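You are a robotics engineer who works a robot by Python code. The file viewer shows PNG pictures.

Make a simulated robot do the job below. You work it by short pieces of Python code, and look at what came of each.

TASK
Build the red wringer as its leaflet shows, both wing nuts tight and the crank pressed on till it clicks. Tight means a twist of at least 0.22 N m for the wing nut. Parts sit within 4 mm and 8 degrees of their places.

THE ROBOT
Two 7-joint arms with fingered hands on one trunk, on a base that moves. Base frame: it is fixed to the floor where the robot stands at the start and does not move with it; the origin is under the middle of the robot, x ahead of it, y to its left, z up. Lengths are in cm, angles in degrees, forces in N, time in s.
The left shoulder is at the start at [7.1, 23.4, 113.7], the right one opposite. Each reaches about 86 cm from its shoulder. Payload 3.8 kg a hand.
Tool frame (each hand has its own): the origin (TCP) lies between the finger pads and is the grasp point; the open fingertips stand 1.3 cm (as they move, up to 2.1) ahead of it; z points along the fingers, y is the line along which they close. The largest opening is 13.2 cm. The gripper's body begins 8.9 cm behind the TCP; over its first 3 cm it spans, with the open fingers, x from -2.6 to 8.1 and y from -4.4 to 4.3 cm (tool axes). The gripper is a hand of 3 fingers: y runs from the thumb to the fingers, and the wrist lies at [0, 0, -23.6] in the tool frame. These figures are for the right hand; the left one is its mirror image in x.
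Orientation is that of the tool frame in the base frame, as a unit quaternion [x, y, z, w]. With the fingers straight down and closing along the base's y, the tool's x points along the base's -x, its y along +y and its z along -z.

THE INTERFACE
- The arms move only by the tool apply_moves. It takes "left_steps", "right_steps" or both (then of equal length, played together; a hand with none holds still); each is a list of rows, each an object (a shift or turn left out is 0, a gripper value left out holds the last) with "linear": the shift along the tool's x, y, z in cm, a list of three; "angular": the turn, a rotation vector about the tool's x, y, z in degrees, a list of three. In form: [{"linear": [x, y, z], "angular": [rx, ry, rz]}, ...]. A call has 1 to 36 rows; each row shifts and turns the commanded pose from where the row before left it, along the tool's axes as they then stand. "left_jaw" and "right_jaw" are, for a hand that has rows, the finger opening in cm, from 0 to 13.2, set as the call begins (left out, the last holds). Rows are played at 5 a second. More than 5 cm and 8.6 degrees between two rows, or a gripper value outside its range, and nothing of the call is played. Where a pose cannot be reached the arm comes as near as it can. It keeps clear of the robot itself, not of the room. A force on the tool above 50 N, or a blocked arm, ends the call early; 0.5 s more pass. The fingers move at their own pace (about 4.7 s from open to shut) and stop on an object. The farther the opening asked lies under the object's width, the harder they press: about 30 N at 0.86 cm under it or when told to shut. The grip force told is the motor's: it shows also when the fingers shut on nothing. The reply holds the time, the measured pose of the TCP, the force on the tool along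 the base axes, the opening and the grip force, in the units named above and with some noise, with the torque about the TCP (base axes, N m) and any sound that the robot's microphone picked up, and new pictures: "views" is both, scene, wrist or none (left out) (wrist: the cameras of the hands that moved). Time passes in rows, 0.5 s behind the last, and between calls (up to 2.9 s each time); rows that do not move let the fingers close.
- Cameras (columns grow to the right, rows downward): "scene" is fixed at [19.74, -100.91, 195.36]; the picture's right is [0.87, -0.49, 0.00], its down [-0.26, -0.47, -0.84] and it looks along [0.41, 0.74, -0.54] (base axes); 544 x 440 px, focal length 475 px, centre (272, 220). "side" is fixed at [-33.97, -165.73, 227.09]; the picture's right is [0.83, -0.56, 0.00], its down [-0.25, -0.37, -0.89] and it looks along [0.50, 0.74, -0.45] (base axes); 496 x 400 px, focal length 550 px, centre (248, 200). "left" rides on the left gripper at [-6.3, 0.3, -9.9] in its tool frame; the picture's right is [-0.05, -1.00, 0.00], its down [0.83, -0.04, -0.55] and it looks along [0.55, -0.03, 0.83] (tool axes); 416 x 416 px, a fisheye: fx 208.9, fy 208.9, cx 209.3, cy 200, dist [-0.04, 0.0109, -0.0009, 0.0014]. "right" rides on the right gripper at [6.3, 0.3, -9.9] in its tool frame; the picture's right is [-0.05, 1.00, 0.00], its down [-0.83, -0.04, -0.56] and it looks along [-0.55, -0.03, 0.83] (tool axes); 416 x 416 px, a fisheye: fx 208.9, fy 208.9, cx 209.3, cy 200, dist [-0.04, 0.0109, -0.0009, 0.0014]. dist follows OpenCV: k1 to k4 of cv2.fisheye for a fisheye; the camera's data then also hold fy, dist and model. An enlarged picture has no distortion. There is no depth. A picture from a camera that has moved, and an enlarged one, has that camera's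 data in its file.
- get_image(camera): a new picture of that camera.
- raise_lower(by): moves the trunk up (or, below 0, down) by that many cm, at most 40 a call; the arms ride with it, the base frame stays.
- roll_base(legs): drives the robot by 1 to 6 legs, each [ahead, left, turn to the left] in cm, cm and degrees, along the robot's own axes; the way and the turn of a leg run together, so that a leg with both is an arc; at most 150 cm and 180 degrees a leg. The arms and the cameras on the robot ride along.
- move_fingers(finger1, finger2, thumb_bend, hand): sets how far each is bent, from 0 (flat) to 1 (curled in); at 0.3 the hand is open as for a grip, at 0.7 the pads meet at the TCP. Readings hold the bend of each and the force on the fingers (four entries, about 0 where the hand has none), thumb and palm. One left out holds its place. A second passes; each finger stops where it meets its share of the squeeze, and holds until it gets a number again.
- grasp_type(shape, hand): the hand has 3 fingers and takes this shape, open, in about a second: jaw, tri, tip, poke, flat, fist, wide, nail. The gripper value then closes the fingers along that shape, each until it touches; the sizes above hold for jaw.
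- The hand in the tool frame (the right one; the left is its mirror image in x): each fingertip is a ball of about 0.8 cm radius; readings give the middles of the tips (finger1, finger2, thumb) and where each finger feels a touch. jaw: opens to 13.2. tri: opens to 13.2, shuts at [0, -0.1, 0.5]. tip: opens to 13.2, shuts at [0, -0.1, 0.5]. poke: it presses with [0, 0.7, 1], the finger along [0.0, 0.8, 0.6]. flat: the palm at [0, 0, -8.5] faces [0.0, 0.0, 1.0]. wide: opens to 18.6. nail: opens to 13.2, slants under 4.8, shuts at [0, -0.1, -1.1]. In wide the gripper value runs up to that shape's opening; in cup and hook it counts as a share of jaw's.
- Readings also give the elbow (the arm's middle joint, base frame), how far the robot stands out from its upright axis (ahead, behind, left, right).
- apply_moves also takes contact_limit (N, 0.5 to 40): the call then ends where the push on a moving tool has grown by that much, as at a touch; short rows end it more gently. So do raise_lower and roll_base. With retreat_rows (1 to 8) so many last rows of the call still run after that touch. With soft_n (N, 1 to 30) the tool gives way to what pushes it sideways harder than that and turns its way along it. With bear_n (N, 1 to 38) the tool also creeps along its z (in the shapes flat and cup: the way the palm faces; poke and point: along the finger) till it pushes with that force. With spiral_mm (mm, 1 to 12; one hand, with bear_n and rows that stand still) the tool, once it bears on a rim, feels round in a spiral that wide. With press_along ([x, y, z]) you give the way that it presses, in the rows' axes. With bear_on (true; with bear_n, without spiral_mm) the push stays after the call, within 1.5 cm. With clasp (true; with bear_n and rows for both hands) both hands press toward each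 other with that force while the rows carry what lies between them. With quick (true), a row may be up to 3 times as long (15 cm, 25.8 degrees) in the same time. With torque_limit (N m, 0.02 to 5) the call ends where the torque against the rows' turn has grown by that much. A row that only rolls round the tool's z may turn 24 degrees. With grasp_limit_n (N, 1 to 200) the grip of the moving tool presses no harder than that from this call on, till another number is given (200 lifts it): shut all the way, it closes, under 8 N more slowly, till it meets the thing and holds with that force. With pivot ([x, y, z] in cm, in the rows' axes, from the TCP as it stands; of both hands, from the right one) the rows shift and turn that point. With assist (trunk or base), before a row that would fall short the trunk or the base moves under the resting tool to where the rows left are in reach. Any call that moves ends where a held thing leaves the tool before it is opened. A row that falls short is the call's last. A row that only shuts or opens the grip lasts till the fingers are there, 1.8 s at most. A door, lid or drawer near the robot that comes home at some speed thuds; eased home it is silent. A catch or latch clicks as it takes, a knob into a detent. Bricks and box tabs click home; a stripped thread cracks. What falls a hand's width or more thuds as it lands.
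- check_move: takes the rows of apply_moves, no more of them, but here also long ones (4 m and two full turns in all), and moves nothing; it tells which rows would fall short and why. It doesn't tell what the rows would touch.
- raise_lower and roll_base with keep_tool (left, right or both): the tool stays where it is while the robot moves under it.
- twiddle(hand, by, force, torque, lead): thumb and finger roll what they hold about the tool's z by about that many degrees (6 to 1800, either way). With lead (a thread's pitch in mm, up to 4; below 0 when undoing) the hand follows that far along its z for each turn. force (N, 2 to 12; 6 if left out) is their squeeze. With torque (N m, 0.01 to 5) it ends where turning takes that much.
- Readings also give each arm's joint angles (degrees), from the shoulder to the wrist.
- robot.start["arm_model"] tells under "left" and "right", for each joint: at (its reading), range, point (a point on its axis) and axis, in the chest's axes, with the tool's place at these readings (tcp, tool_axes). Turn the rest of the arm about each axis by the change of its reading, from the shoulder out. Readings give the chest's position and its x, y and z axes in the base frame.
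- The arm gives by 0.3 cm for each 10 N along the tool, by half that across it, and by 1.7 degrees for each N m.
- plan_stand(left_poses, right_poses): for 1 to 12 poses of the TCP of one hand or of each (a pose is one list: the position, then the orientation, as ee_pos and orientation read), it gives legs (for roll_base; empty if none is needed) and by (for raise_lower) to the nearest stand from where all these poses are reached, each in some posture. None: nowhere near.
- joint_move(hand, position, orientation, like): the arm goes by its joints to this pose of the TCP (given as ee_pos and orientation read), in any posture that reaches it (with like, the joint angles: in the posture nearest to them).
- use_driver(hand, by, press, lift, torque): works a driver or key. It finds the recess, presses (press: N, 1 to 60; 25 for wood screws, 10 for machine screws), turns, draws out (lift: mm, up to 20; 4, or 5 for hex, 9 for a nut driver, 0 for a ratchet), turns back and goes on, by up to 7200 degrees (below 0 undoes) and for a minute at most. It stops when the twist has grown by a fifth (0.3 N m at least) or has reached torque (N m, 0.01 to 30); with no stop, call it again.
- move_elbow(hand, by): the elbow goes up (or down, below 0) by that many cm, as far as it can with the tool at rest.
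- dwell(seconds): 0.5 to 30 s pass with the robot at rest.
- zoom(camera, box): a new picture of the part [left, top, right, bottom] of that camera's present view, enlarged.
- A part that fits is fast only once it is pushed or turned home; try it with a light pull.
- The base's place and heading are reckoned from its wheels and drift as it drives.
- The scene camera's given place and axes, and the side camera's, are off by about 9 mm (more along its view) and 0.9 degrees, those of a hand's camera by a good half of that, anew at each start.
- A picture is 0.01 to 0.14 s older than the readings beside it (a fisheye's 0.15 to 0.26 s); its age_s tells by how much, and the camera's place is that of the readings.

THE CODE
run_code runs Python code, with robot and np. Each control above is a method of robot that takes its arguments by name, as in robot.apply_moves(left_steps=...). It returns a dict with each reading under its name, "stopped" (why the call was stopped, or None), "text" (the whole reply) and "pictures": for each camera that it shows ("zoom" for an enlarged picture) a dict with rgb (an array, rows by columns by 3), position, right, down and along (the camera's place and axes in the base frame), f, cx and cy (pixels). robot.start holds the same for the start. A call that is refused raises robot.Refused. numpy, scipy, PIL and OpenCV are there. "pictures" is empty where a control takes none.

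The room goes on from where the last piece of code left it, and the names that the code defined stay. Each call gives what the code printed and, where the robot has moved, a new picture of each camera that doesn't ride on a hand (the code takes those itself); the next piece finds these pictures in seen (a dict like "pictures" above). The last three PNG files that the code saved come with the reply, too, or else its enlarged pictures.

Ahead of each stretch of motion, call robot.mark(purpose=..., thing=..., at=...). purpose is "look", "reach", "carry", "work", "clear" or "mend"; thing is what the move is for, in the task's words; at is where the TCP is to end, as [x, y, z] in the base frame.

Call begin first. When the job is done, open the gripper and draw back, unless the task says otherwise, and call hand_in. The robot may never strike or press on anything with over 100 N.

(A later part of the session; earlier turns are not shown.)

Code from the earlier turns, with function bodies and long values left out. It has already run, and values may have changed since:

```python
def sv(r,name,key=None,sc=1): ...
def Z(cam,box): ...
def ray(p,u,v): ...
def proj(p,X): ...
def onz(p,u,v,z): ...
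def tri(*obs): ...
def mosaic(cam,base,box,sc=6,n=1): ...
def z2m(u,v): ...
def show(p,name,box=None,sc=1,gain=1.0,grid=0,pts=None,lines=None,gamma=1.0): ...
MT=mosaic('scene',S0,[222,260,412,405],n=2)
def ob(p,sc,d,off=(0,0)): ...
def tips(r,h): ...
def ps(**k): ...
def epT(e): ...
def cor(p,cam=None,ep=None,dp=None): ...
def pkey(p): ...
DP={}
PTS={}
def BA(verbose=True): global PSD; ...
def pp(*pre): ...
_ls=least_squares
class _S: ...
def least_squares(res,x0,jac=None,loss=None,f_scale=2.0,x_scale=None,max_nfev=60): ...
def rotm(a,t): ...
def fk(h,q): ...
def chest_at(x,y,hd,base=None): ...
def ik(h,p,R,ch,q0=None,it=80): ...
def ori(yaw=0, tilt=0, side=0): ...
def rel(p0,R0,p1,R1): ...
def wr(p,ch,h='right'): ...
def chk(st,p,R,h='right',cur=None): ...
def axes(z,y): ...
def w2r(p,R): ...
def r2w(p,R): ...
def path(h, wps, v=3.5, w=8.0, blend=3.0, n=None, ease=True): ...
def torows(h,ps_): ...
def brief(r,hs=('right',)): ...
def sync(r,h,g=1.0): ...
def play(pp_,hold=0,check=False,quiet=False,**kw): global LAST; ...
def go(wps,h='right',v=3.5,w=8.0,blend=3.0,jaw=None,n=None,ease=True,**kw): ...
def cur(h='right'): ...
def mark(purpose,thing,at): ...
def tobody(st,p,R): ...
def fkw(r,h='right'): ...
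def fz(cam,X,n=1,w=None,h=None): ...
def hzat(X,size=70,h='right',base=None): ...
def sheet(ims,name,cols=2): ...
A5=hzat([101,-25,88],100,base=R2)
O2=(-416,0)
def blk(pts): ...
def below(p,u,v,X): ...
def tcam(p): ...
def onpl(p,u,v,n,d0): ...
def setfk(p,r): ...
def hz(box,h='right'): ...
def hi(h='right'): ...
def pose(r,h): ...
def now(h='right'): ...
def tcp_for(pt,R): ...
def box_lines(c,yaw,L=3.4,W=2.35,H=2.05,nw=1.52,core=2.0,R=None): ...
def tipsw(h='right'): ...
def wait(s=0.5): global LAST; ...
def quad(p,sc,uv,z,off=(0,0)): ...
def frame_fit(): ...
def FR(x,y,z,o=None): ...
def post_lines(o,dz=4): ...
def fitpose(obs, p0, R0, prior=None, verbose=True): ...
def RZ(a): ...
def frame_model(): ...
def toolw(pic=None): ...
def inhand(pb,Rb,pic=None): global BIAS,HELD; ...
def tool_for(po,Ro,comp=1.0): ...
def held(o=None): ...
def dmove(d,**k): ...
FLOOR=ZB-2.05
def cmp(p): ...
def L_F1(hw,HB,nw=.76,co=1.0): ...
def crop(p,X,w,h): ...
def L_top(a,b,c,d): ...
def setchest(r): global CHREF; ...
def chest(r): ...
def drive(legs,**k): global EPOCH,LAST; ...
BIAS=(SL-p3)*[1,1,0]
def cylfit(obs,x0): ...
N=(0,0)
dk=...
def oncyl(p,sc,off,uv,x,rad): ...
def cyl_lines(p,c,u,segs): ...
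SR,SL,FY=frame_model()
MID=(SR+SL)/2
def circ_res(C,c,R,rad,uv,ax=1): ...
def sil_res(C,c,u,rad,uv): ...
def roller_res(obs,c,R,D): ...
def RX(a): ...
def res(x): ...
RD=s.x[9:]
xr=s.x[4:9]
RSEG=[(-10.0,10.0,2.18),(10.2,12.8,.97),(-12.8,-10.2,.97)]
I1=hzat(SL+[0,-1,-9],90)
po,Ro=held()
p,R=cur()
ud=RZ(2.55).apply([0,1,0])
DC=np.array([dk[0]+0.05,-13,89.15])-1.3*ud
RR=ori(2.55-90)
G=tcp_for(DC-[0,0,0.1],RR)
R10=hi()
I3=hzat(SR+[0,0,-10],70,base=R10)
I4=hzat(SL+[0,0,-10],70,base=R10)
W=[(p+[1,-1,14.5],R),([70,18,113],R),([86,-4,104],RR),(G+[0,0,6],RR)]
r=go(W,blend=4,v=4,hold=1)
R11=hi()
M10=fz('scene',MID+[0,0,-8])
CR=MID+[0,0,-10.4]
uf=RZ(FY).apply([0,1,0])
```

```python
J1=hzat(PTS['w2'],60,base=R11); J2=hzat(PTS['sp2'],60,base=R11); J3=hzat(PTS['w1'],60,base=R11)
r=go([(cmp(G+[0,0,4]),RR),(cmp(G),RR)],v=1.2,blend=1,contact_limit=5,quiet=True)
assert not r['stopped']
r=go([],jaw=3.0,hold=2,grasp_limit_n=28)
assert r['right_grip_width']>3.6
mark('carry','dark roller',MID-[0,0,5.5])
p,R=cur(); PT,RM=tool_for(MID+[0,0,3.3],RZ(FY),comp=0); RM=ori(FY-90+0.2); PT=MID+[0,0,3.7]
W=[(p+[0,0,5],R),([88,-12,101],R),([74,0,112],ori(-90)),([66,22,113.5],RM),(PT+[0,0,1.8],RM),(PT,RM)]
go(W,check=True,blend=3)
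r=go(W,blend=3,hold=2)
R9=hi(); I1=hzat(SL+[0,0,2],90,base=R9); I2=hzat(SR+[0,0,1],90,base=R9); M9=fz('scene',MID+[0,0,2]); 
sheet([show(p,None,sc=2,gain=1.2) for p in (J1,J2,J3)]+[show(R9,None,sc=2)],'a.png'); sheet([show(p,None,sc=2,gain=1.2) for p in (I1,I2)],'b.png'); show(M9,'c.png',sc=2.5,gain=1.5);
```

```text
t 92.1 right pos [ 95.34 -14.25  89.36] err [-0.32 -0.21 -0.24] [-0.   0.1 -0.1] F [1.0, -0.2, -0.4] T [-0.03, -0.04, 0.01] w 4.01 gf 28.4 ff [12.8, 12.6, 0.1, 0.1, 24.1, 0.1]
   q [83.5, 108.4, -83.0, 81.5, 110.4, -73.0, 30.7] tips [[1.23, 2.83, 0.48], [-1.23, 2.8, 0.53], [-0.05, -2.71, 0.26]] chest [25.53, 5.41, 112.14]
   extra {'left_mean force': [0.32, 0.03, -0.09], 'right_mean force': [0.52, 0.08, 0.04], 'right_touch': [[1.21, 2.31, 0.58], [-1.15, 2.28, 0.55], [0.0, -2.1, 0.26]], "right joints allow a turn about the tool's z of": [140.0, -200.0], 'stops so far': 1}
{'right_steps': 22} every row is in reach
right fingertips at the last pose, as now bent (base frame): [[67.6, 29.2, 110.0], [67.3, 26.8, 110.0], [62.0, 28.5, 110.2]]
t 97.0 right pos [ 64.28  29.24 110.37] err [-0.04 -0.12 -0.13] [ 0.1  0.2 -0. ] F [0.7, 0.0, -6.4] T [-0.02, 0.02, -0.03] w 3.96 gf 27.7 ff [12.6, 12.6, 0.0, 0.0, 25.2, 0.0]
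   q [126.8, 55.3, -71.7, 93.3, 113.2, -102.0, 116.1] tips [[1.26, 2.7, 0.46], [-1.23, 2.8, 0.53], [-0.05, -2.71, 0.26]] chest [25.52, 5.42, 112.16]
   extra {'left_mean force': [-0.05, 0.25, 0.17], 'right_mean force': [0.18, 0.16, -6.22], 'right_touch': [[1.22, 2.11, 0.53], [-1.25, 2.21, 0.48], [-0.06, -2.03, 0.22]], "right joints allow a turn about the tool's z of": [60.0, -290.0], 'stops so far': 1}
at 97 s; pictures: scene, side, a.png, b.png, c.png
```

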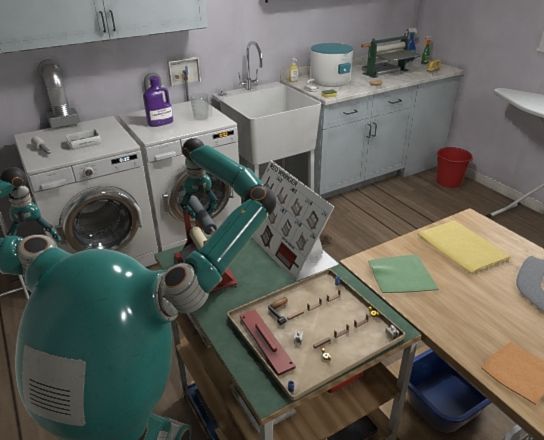

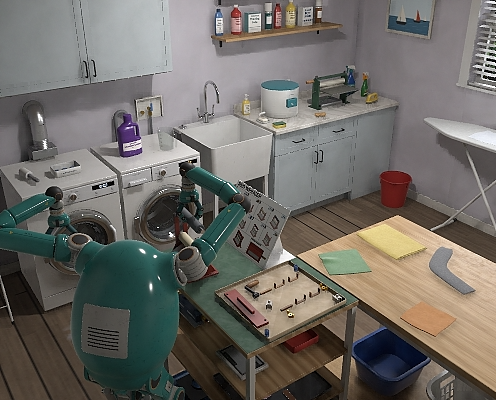

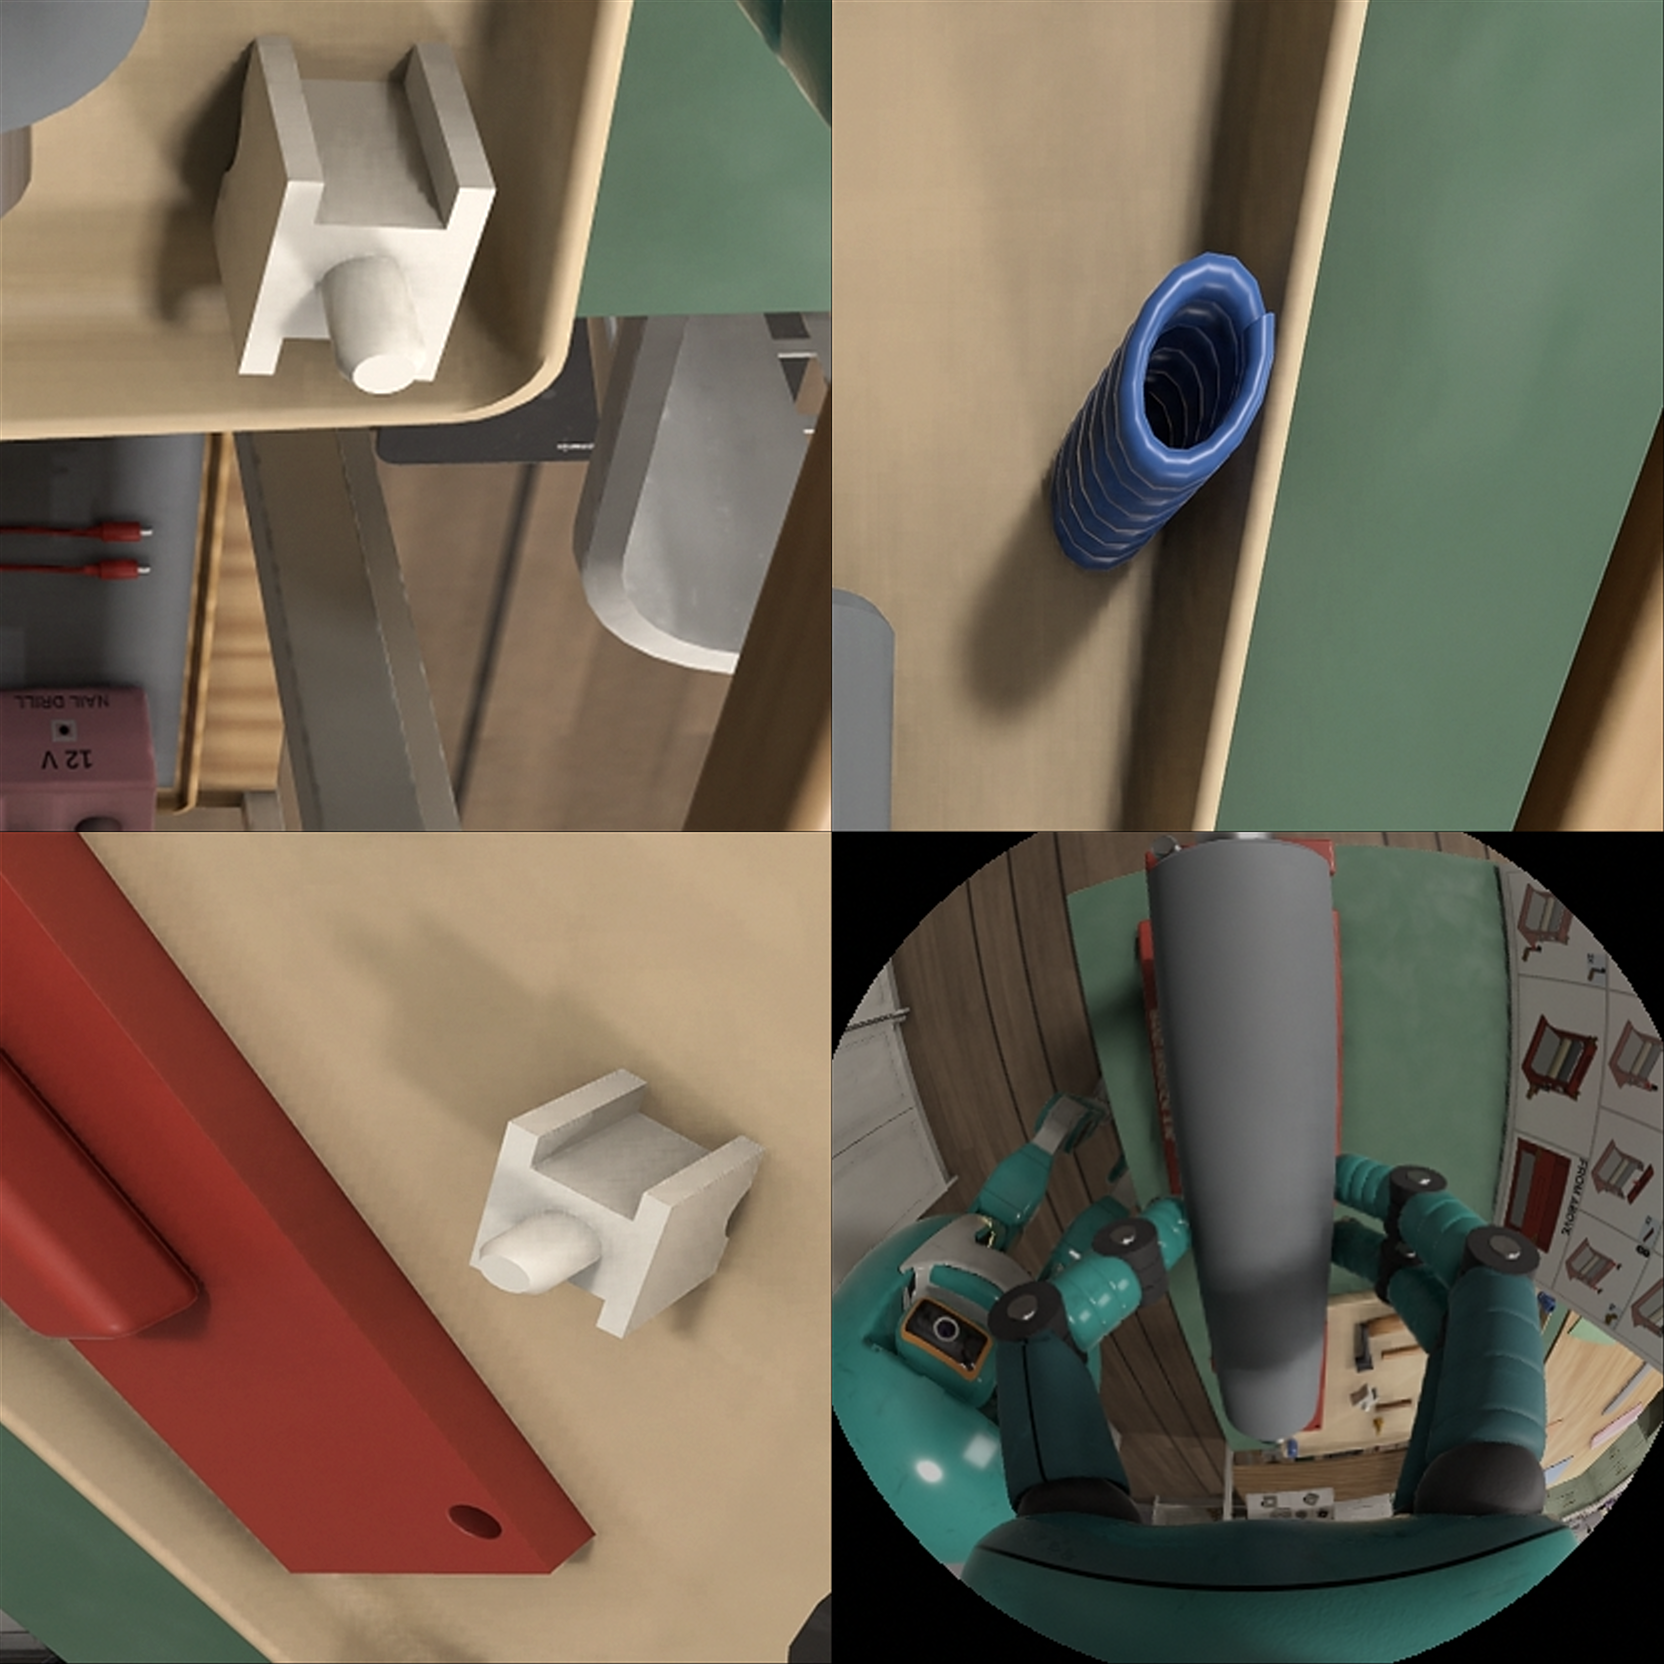

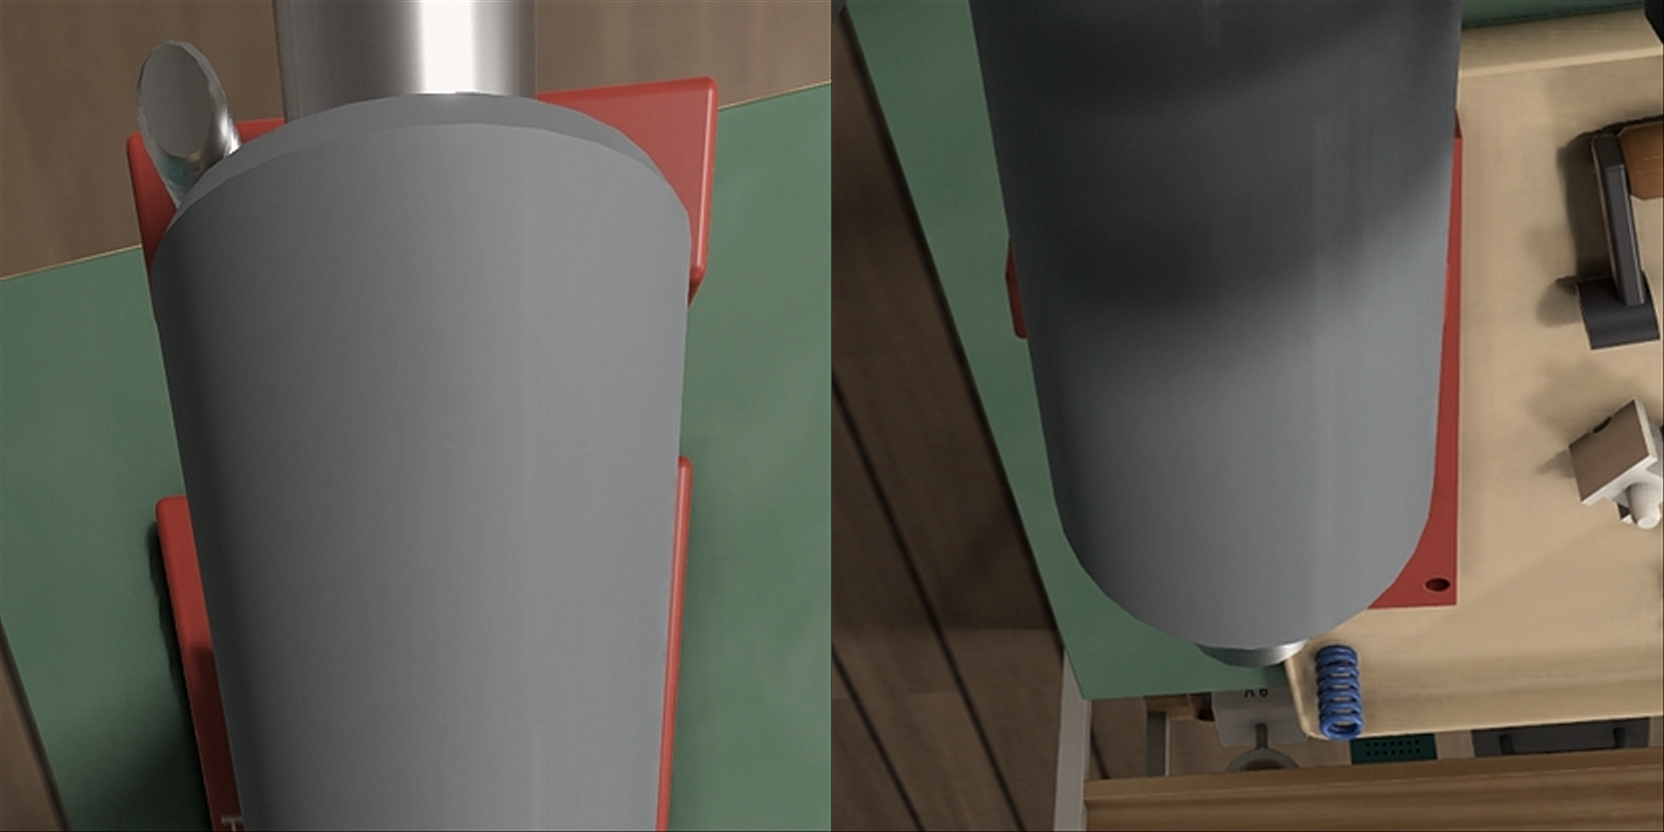

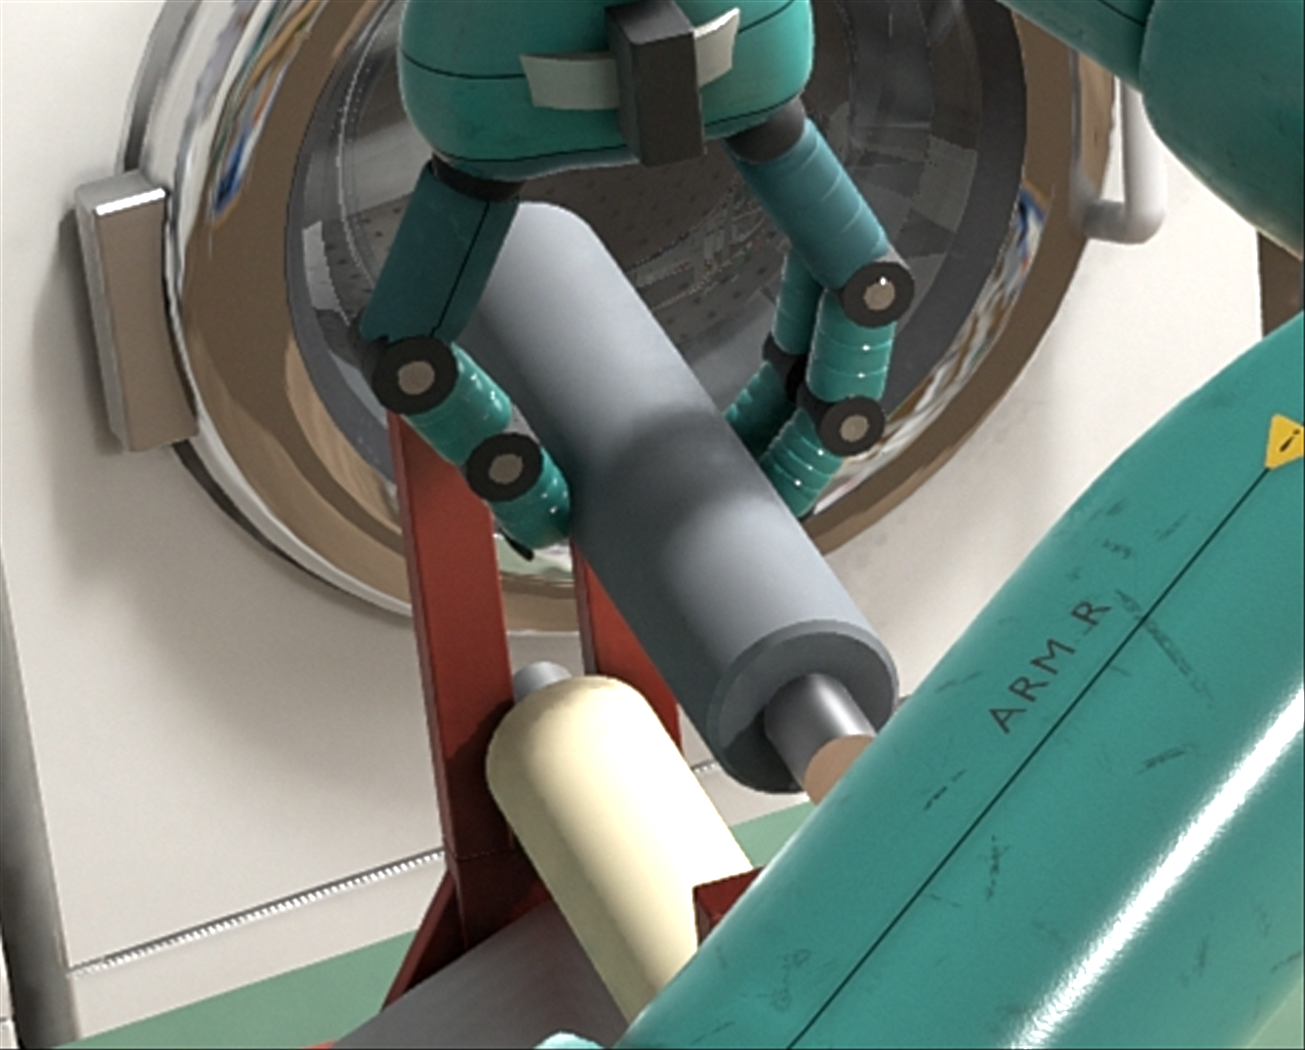

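```python
O3=(0,-416)
ob(J1,2,dict(w2a=(288,180),w2b=(496,189),w2c=(432,381),w2d=(239,373),w2=(384,374))); ob(J2,2,dict(sp2=(1198,364)),O2); ob(J3,2,dict(w1a=(511,1120),w1b=(671,1205),w1c=(622,1339),w1d=(470,1265),w1=(505,1275),h2=(476,1521),b3=(550,1573),b4=(291,1572),b3lo=(595,1534)),O3)
ob(I1,2,dict(st1=(180,98),pL2d=(719,75),pL1c=(124,133),pL2b=(704,280))); ob(I2,2,dict(h2=(1437,584),b3=(1456,604),sp1=(1342,728),w1=(1648,520)),O2)
BA(); SR,SL,FY=frame_model(); MID=(SR+SL)/2; print(DP[pkey(I1)].round(2))
oN=[(cor(I1),2,N,{'asil':[(273,5),(285,120),(536,5),(536,92)],'+end':[(240,147),(370,100),(460,93),(555,102),(640,145)],'+ch':[(300,147),(480,123),(620,150)],'sil':[(153,275),(243,830),(690,240),(657,830)]}),
(cor(I2),2,O2,{'sil':[(971,0),(1061,520),(1461,0),(1428,515)],'-ch':[(1110,600),(1215,646),(1290,643),(1368,608)],'-tip':[(1255,667)]}),
(cor(M9),2.5,N,{'sil':[(600,237),(890,660),(577,530),(714,750)],'-end':[(719,722),(750,662),(820,634),(875,656)]})]
def res(x): return roller_res(oN,FR(*x[:3],MID),RZ(FY+x[3])*RX(x[4]),RD)
s=_ls(res,[0,0,3.3,0,0],loss='soft_l1'); print(s.x.round(2),np.sqrt(np.mean(s.fun**2)).round(2)); print(s.fun.round(1)); xr=s.x
```

```text
cost 146.3 856 396
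  res k2d ('scene', np.float64(19.74)) [ 2.  -0.2]
  res k1a ('right', np.float64(29.05)) [ 1.9 -0. ]
  res sL2 ('right', np.float64(29.05)) [-2.   0.7]
  res w1c ('right', np.float64(74.61)) [-2.3 -0.8]
  res w2c ('right', np.float64(74.61)) [-2.5  0.4]
  res st1 ('right', np.float64(55.28)) [1.7 1.4]
  res w1d ('right', np.float64(63.29)) [-0.1 -2.1]
  res w1a ('right', np.float64(63.29)) [ 0.6 -3.5]
scene [-0.24  0.01 -1.72 -0.61 -0.05  0.71] [0.15 0.13 0.13 0.05 0.06 0.05]
side [-0.    0.08  0.16  0.48 -0.17  0.21] [0.24 0.19 0.2  0.05 0.06 0.05]
left [ 0.15  0.03  0.67  0.96 -0.73  0.  ] [0.13 0.17 0.15 0.25 0.17 0.16]
right [-0.17  0.04 -0.67  0.05 -0.55  0.24] [0.04 0.05 0.05 0.05 0.04 0.05]
ep 1 [-0.03  0.89  0.57] [0.07 0.08 0.08]
ep 2 [0.03 1.04 0.98] [0.07 0.09 0.08]
frame [63.52 17.89 -4.    1.09  3.    0.69 22.98] rms 0.018
[ 0.02  0.01  0.02 -0.07 -0.06  0.04]
[ 0.05 -0.13  3.34  0.28  0.29] 1.07
[ 0.5  0.5 -0.2 -0.3 -0.6 -0.9 -1.3  0.3 -0.   0.9  0.5  0.7 -0.8  1.  -0.6  0.4 -0.4 -1.   0.1 -0.8 -0.7  0.6  0.4 -1.  -0.1  0.4 -1.6 -4.1 -1.8  0.6  1.1
 -0.2 -1.6]
at 97 s; pictures: none, as the robot has not moved
```

```python
inhand(FR(*xr[:3],MID),RZ(FY+xr[3])*RX(xr[4]*0.75),I1)
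r=go([tool_for(MID+[0,0,2.8],RZ(FY)),tool_for(MID+[0,0,1.0],RZ(FY))],v=0.7,blend=0.3,quiet=True); held(MID)
r=go([tool_for(MID+[0,0,0.7],RZ(FY),comp=0.85),tool_for(MID+[0,0,-6.2],RZ(FY),comp=0.85)],v=0.4,blend=0,contact_limit=5); held(MID)
M9=fz('scene',MID+[0,0,-3]); po,Ro=held(); show(cor(M9),'a.png',sc=2,gain=1.4,lines=post_lines(SL)+post_lines(SR)+cyl_lines(cor(M9),po,Ro.apply([0,1,0]),RSEG))
# far rim of the tray: inner and outer top edges
def linefit(obs,x0):
    def res(x):
        a=np.array([x[0],-15,x[1]]); u=RZ(x[2]).apply([0,1,0]); o_=[]
        for p,sc,off,L in obs:
            C=cor(p)
            for uv in L:
                o,d=ray(C,uv[0]/sc+off[0],uv[1]/sc+off[1]); n=np.cross(d,u); o_.append((a-o)@n/np.linalg.norm(n))
        return o_
    s=_ls(res,x0); print(s.x.round(2),np.round(s.fun,2)); return s.x
rim=linefit([(J1,2,N,[(632,0),(572,320)]),(J2,2,O2,[(1368,0),(1214,830)]),(A5,2,N,[(546,0),(513,740)]),(MT,1.5,N,[(1000,104),(1625,637)])],[103.8,88.4,2.5])
for uv in ((611,0),(555,320),(590,0),(535,300),(520,0),(497,130)): print(onz(cor(J1),uv[0]/2,uv[1]/2,rim[1]).round(2),onz(cor(J1),uv[0]/2,uv[1]/2,FLOOR).round(2))
pp('w2','sp','n1','n2')
```

```text
held [-0.03  0.02  0.26] bias [ 0.04 -0.    0.03]
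held rel [0.05 0.06 1.04] [ 0.  -0.3 -0.2]
t 103.0 right pos [ 64.22  29.25 101.04] err [-0.04 -0.19  0.14] [ 0.3  0.  -0.4] F [1.0, -0.6, -4.1] T [0.0, 0.02, 0.04] w 3.96 gf 27.8 ff [12.8, 13.0, 0.0, 0.0, 25.5, 0.1]
   q [118.0, 55.7, -75.1, 101.5, 106.2, -92.7, 119.4] tips [[1.26, 2.7, 0.46], [-1.21, 2.75, 0.54], [-0.01, -2.83, 0.44]] chest [25.37, 5.33, 112.58]
STOPPED: stopped in row 20 (right hand): the force on the tool changed by as much as was asked; the commanded pose now lies on the row's line, as far along as the tool got
   extra {'right_touch': [[1.17, 2.22, 0.45], [-1.18, 2.2, 0.56], [-0.05, -2.2, 0.27]], "right joints allow a turn about the tool's z of": [50.0, -290.0], 'stops so far': 1, 'stopped in row 20 (right hand)': "the force on the tool changed by as much as was asked; the commanded pose now lies on the row's line, as far along as the tool got"}
held rel [-0.04 -0.14 -5.99] [ 0.2  0.1 -0.2]
[102.9   88.25   2.58] [-0.    0.    0.   -0.01 -0.02  0.02  0.01 -0.02]
[103.15 -25.59  88.25] [103.88 -27.16  86.68]
[103.41 -30.91  88.25] [104.16 -32.96  86.68]
[102.93 -25.58  88.25] [103.64 -27.16  86.68]
[103.11 -30.54  88.25] [103.83 -32.56  86.68]
[102.18 -25.57  88.25] [102.82 -27.14  86.68]
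[102.23 -27.59  88.25] [102.88 -29.34  86.68]
n1 [ 78.26 -26.94  87.77] [0.07 0.08 0.07]
n2 [101.4  -20.33  87.78] [0.1  0.11 0.08]
sp1 [ 63.62 -31.21  89.47] [0.07 0.08 0.07]
sp2 [100.56  -1.98  89.48] [0.09 0.11 0.08]
w2 [100.85 -29.58  89.95] [0.09 0.1  0.07]
w2a [ 99.84 -27.81  88.73] [0.09 0.1  0.07]
w2b [102.15 -28.    88.73] [0.09 0.11 0.07]
w2c [101.9  -31.38  88.75] [0.1  0.11 0.07]
w2d [ 99.56 -31.15  88.76] [0.09 0.1  0.07]
at 103 s; pictures: scene, side, a.png
```

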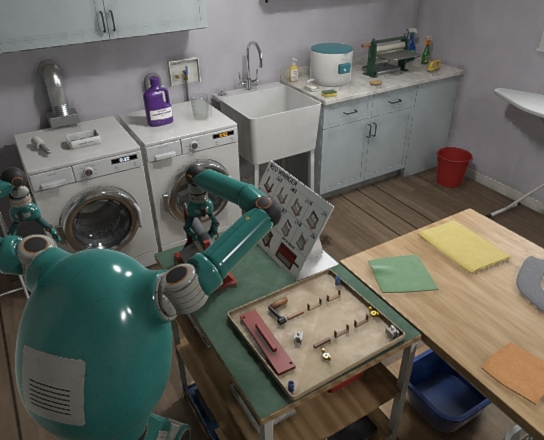

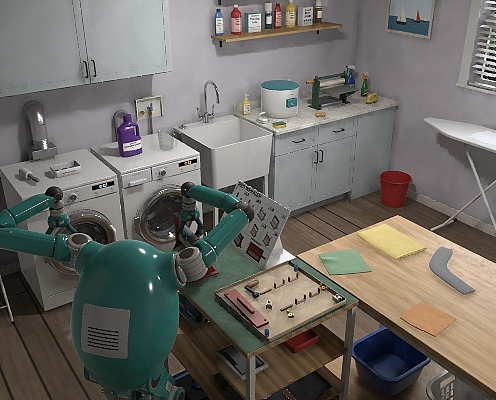

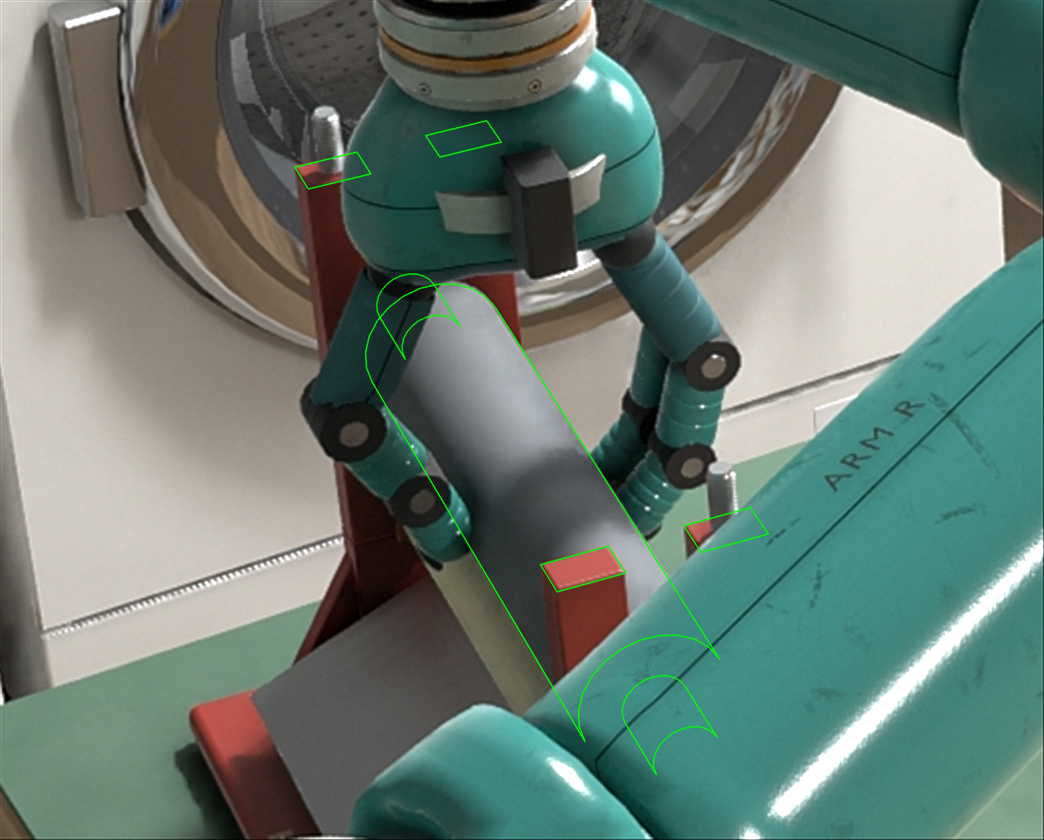

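```python
r=dmove([0,0.12,0.0],hold=1,quiet=True); held(MID)
mark('clear','dark roller',MID+[0,0,6])
r=go([],jaw=5.3,hold=1,quiet=True)
p,R=cur()
r=go([(p+[0,0,6],R)],quiet=True,hold=1)
R10=hi(); I3=hzat(SR+[0,0,-4],80,base=R10); I4=hzat(SL+[0,0,-3.5],80,base=R10)
cw2,yw2=blk([PTS['w2'+x] for x in 'abcd']); print(cw2,yw2)
RW=ori(yw2-180); ey=RW.apply([0,1,0])
G0=tcp_for([cw2[0],cw2[1],89.05],RW)-0.3*ey
mark('reach','first white bearing block',G0)
W=[(p+[1,-1,11],R),([70,18,113],R),([88,-10,104],RW),(G0+[0,0,3.5],RW)]
go(W+[(G0,RW)],check=True,blend=4,v=4)
r=go(W,blend=4,v=4,hold=1,jaw=3.4)
R11=hi(); J1=hzat(cw2,110,base=R11); J2=hzat(PTS['n2'],80,base=R11)
DR=MID+[0,0,-5.9]
sheet([show(cor(J1),None,sc=2,lines=box_lines(cw2,yw2)[:12]),show(J2,None,sc=2)],'a.png')
sheet([show(cor(p),None,sc=2,gain=1.3,lines=cyl_lines(cor(p),DR,uf,RSEG)+post_lines(SL)+post_lines(SR)) for p in (I3,I4)],'c.png')
```

```text
held rel [-0.06  0.01 -5.92] [ 0.3  0.1 -0.2]
[100.86262876 -29.58534487  88.74290936] 85.24802225357321
{'right_steps': 22} every row is in reach
right fingertips at the last pose, as now bent (base frame): [[103.5, -30.2, 89.3], [103.3, -32.6, 89.3], [96.5, -30.8, 89.4]]
t 110.1 right pos [100.52 -29.51  93.14] err [-0.09  0.05  0.16] [-0.   0.1  0.1] F [-1.2, 0.3, 0.7] T [-0.01, 0.0, -0.01] w 3.31 gf 0.0 ff [0.0, 0.0, 0.0, 0.0, 0.1, 0.0]
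   q [88.1, 104.4, -96.3, 43.9, 122.3, -81.5, 3.5] tips [[1.16, 2.47, 0.45], [-1.2, 2.5, 0.56], [0.09, -2.54, 0.44]] chest [25.35, 5.39, 112.6]
   extra {"right joints allow a turn about the tool's z of": [170.0, -170.0], 'stops so far': 1}
at 110 s; pictures: scene, side, a.png, c.png
```

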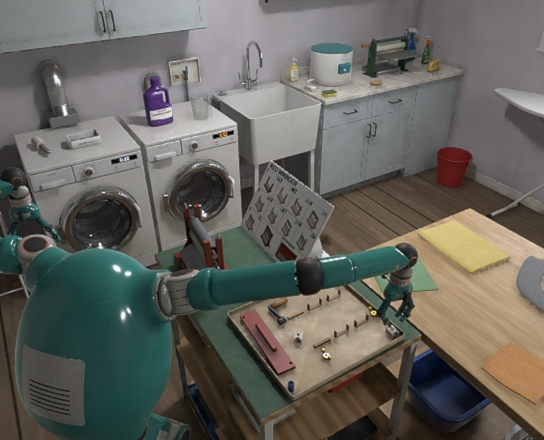

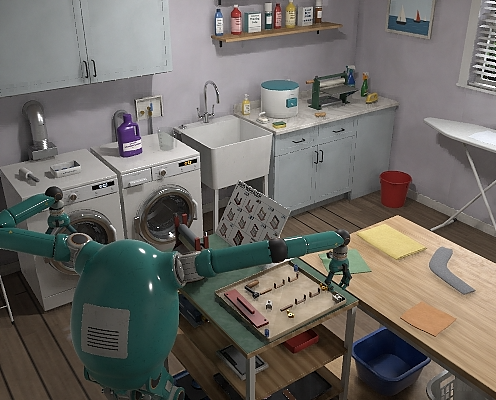

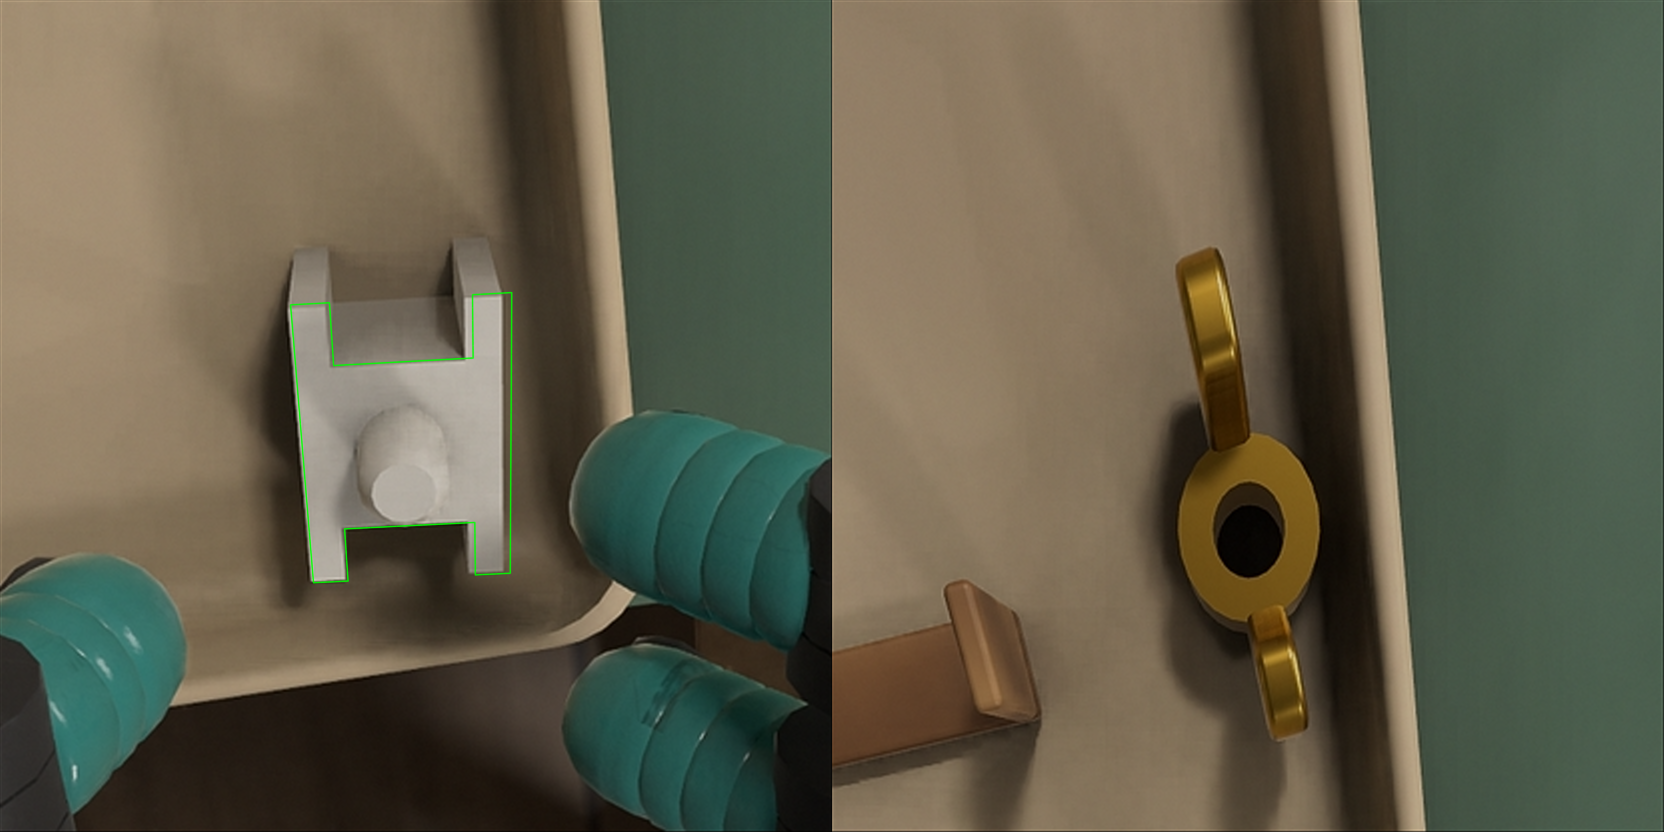

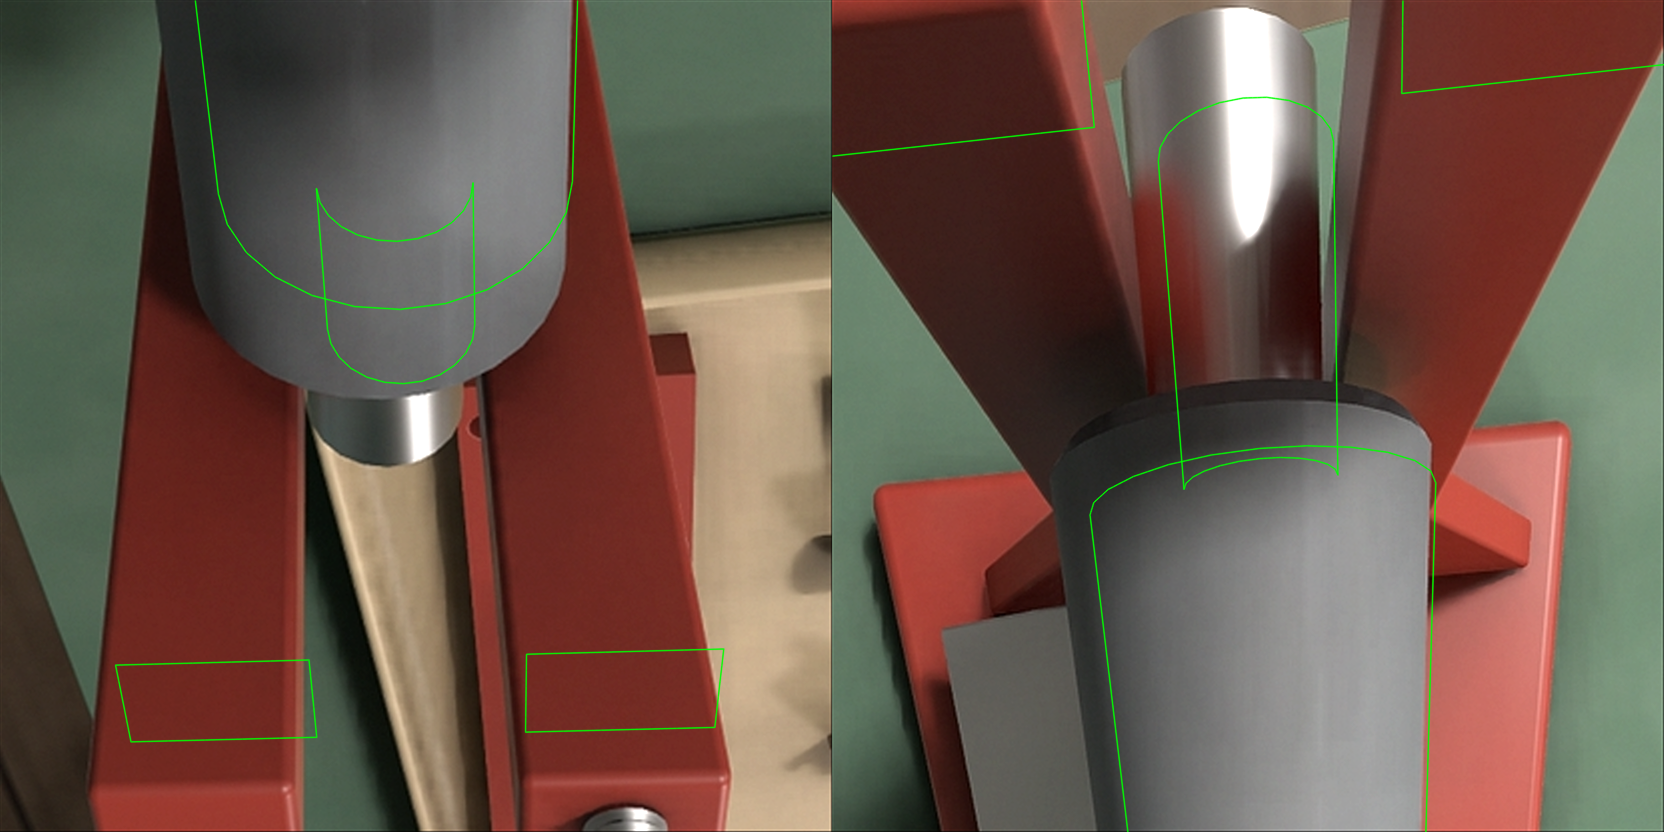

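```python
ob(J1,2,dict(w2a=(288,307),w2b=(503,293),w2c=(504,572),w2d=(311,581),w2=(404,493))); ob(J2,2,dict(n2=(1249,530)),O2); BA(False)
cw2,yw2=blk(quad(J1,2,[(288,307),(503,293),(504,572),(311,581)],88.74)); BIAS=DP[pkey(J1)][:3]; print(cw2,yw2,BIAS)
G0=tcp_for([cw2[0],cw2[1],89.08],RW)-0.33*ey-BIAS
W=[(cmp(G0+[0,0,1.5]),RW),(cmp(G0),RW),(cmp(G0-0.35*ey+[0,0,-0.12]),RW),(cmp(G0-1.5*ey+[0,0,-0.3]),RW)]
r=go(W,v=0.4,blend=0,contact_limit=4,hold=1)
J1=hzat(cw2-1.2*ey,130); show(cor(J1),'a.png',sc=2.2,lines=box_lines(cw2-1.3*ey,yw2)[:12]);
```

```text
[100.87584448 -29.5793744   88.74      ] 85.47985352609938 [0.01858362 0.02787331 0.0934606 ]
t 113.5 right pos [ 99.14 -29.48  89.2 ] err [-0.03  0.03  0.24] [-0.1  0.1  0. ] F [-0.4, 0.6, -0.2] T [0.0, 0.0, 0.01] w 3.31 gf 0.1 ff [0.0, 0.1, 0.0, 0.1, 0.1, 0.1]
   q [82.4, 106.8, -97.5, 52.7, 126.0, -73.3, 5.9] tips [[1.16, 2.47, 0.45], [-1.2, 2.5, 0.56], [0.09, -2.54, 0.44]] chest [25.36, 5.39, 112.6]
   extra {"right joints allow a turn about the tool's z of": [160.0, -170.0], 'stops so far': 1}
at 114 s; pictures: scene, side, a.png
```

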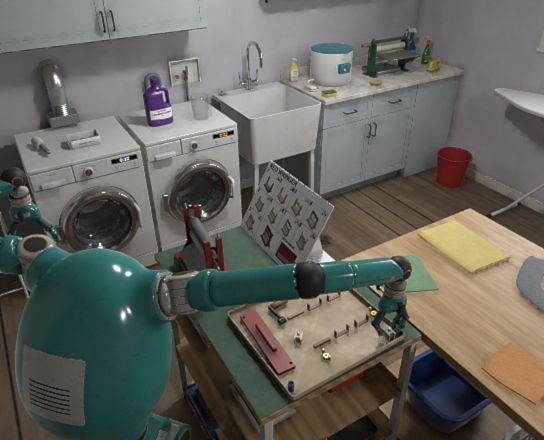

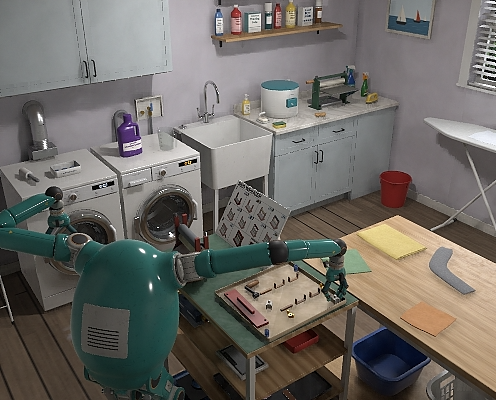

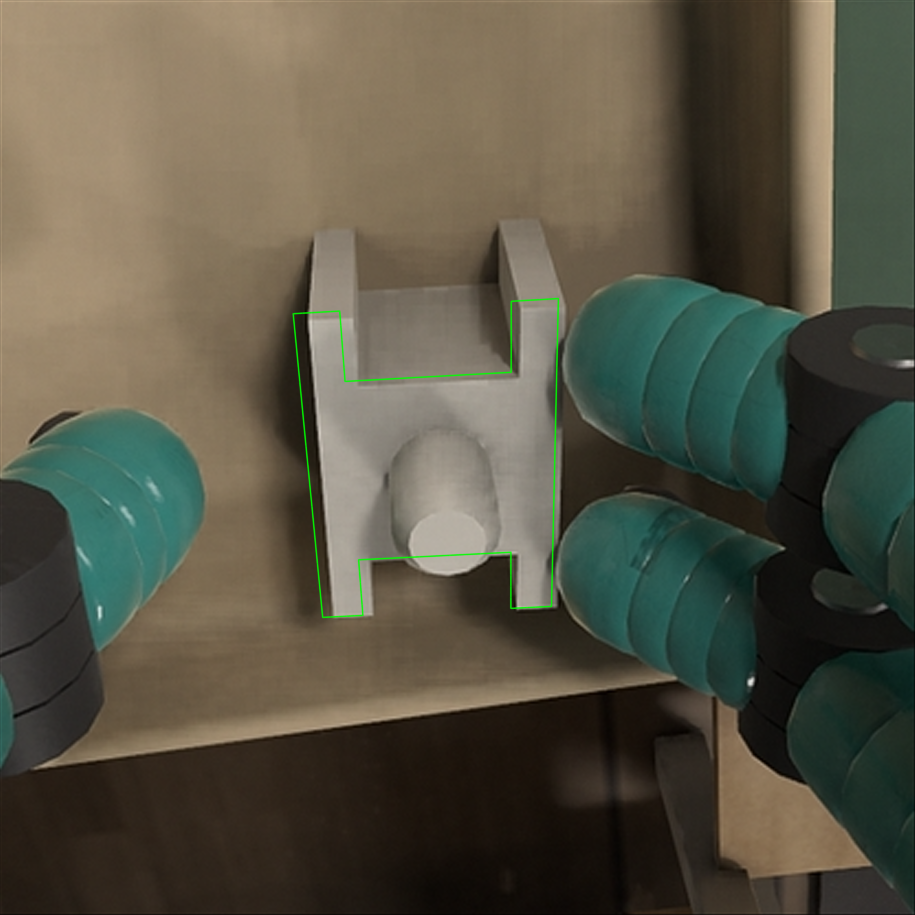

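```python
p,R=cur()
r=go([(p+0.3*ey,R),(p+0.38*ey+[0,0,-0.8],R)],v=0.4,blend=0,contact_limit=4,quiet=True)
assert not r['stopped']
r=go([],jaw=1.2,hold=2,grasp_limit_n=15)
assert r['right_grip_width']>1.7
mark('carry','first white bearing block',SL-[0,0,3.2])
p,R=cur(); RP=ori(FY); PA=SL+[0,0,2.6+1.85]
W=[(p+[0,0,5],R),([90,-12,102],ori(-75)),([74,18,113],ori(-25)),(PA+[1,-3,1.2],RP),(PA,RP)]
go(W,check=True,blend=4,v=4)
r=go(W,blend=4,v=4,hold=2)
R7=hi(); G1=hzat(SL+[-0.7,0,1.8],120,base=R7); G2=hzat(SR+[0,0,-4],70,base=R7); M7=fz('scene',SL+[0,0,2])
show(cor(G1),'a.png',sc=2.5,gain=1.4); show(G2,'b.png',sc=2,gain=1.4)
bx7=crop(M7,SL+[0,0,2.2],130,120); show(M7,'c.png',box=bx7,sc=8,gain=1.4);
```

```text
t 116.1 right pos [ 99.53 -29.45  88.32] err [-0.02  0.09  0.17] [-0.1  0.1  0. ] F [0.3, -0.2, 0.1] T [-0.01, -0.01, -0.03] w 2.3 gf 14.5 ff [6.1, 5.8, 0.1, 0.0, 12.1, 0.0]
   q [81.2, 105.2, -97.9, 50.8, 127.4, -72.6, 4.9] tips [[1.18, 1.82, 0.38], [-1.17, 1.92, 0.38], [0.01, -1.74, 0.26]] chest [25.36, 5.39, 112.6]
   extra {'left_mean force': [-0.06, 0.01, -0.01], 'right_mean force': [-0.09, 0.18, 0.36], 'right_touch': [[1.05, 1.19, 0.42], [-1.17, 1.29, 0.42], [-0.02, -1.04, 0.31]], "right joints allow a turn about the tool's z of": [160.0, -170.0], 'stops so far': 1}
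{'right_steps': 24} every row is in reach
right fingertips at the last pose, as now bent (base frame): [[64.5, 41.8, 111.0], [66.9, 41.7, 111.0], [65.4, 38.2, 111.1]]
t 121.4 right pos [ 64.94  40.97 111.21] err [-0.19  0.16 -0.04] [-0.2 -0.2  0.1] F [-0.1, 0.7, 0.7] T [0.0, 0.0, 0.0] w 2.27 gf 14.9 ff [5.5, 6.1, 0.0, 0.0, 11.5, 0.0]
   q [130.8, 32.9, -76.0, 57.1, 107.7, -104.4, 11.9] tips [[1.21, 1.81, 0.53], [-1.23, 1.8, 0.48], [0.01, -1.74, 0.26]] chest [25.4, 5.37, 112.55]
   extra {'left_mean force': [0.04, -0.07, -0.62], 'right_mean force': [0.1, 0.4, 0.15], 'right_touch': [[1.06, 1.2, 0.45], [-1.28, 1.31, 0.46], [0.06, -1.09, 0.32]], "right joints allow a turn about the tool's z of": [170.0, -180.0], 'stops so far': 1}
box [195, 147, 325, 267]
at 121 s; pictures: scene, side, a.png, b.png, c.png
```

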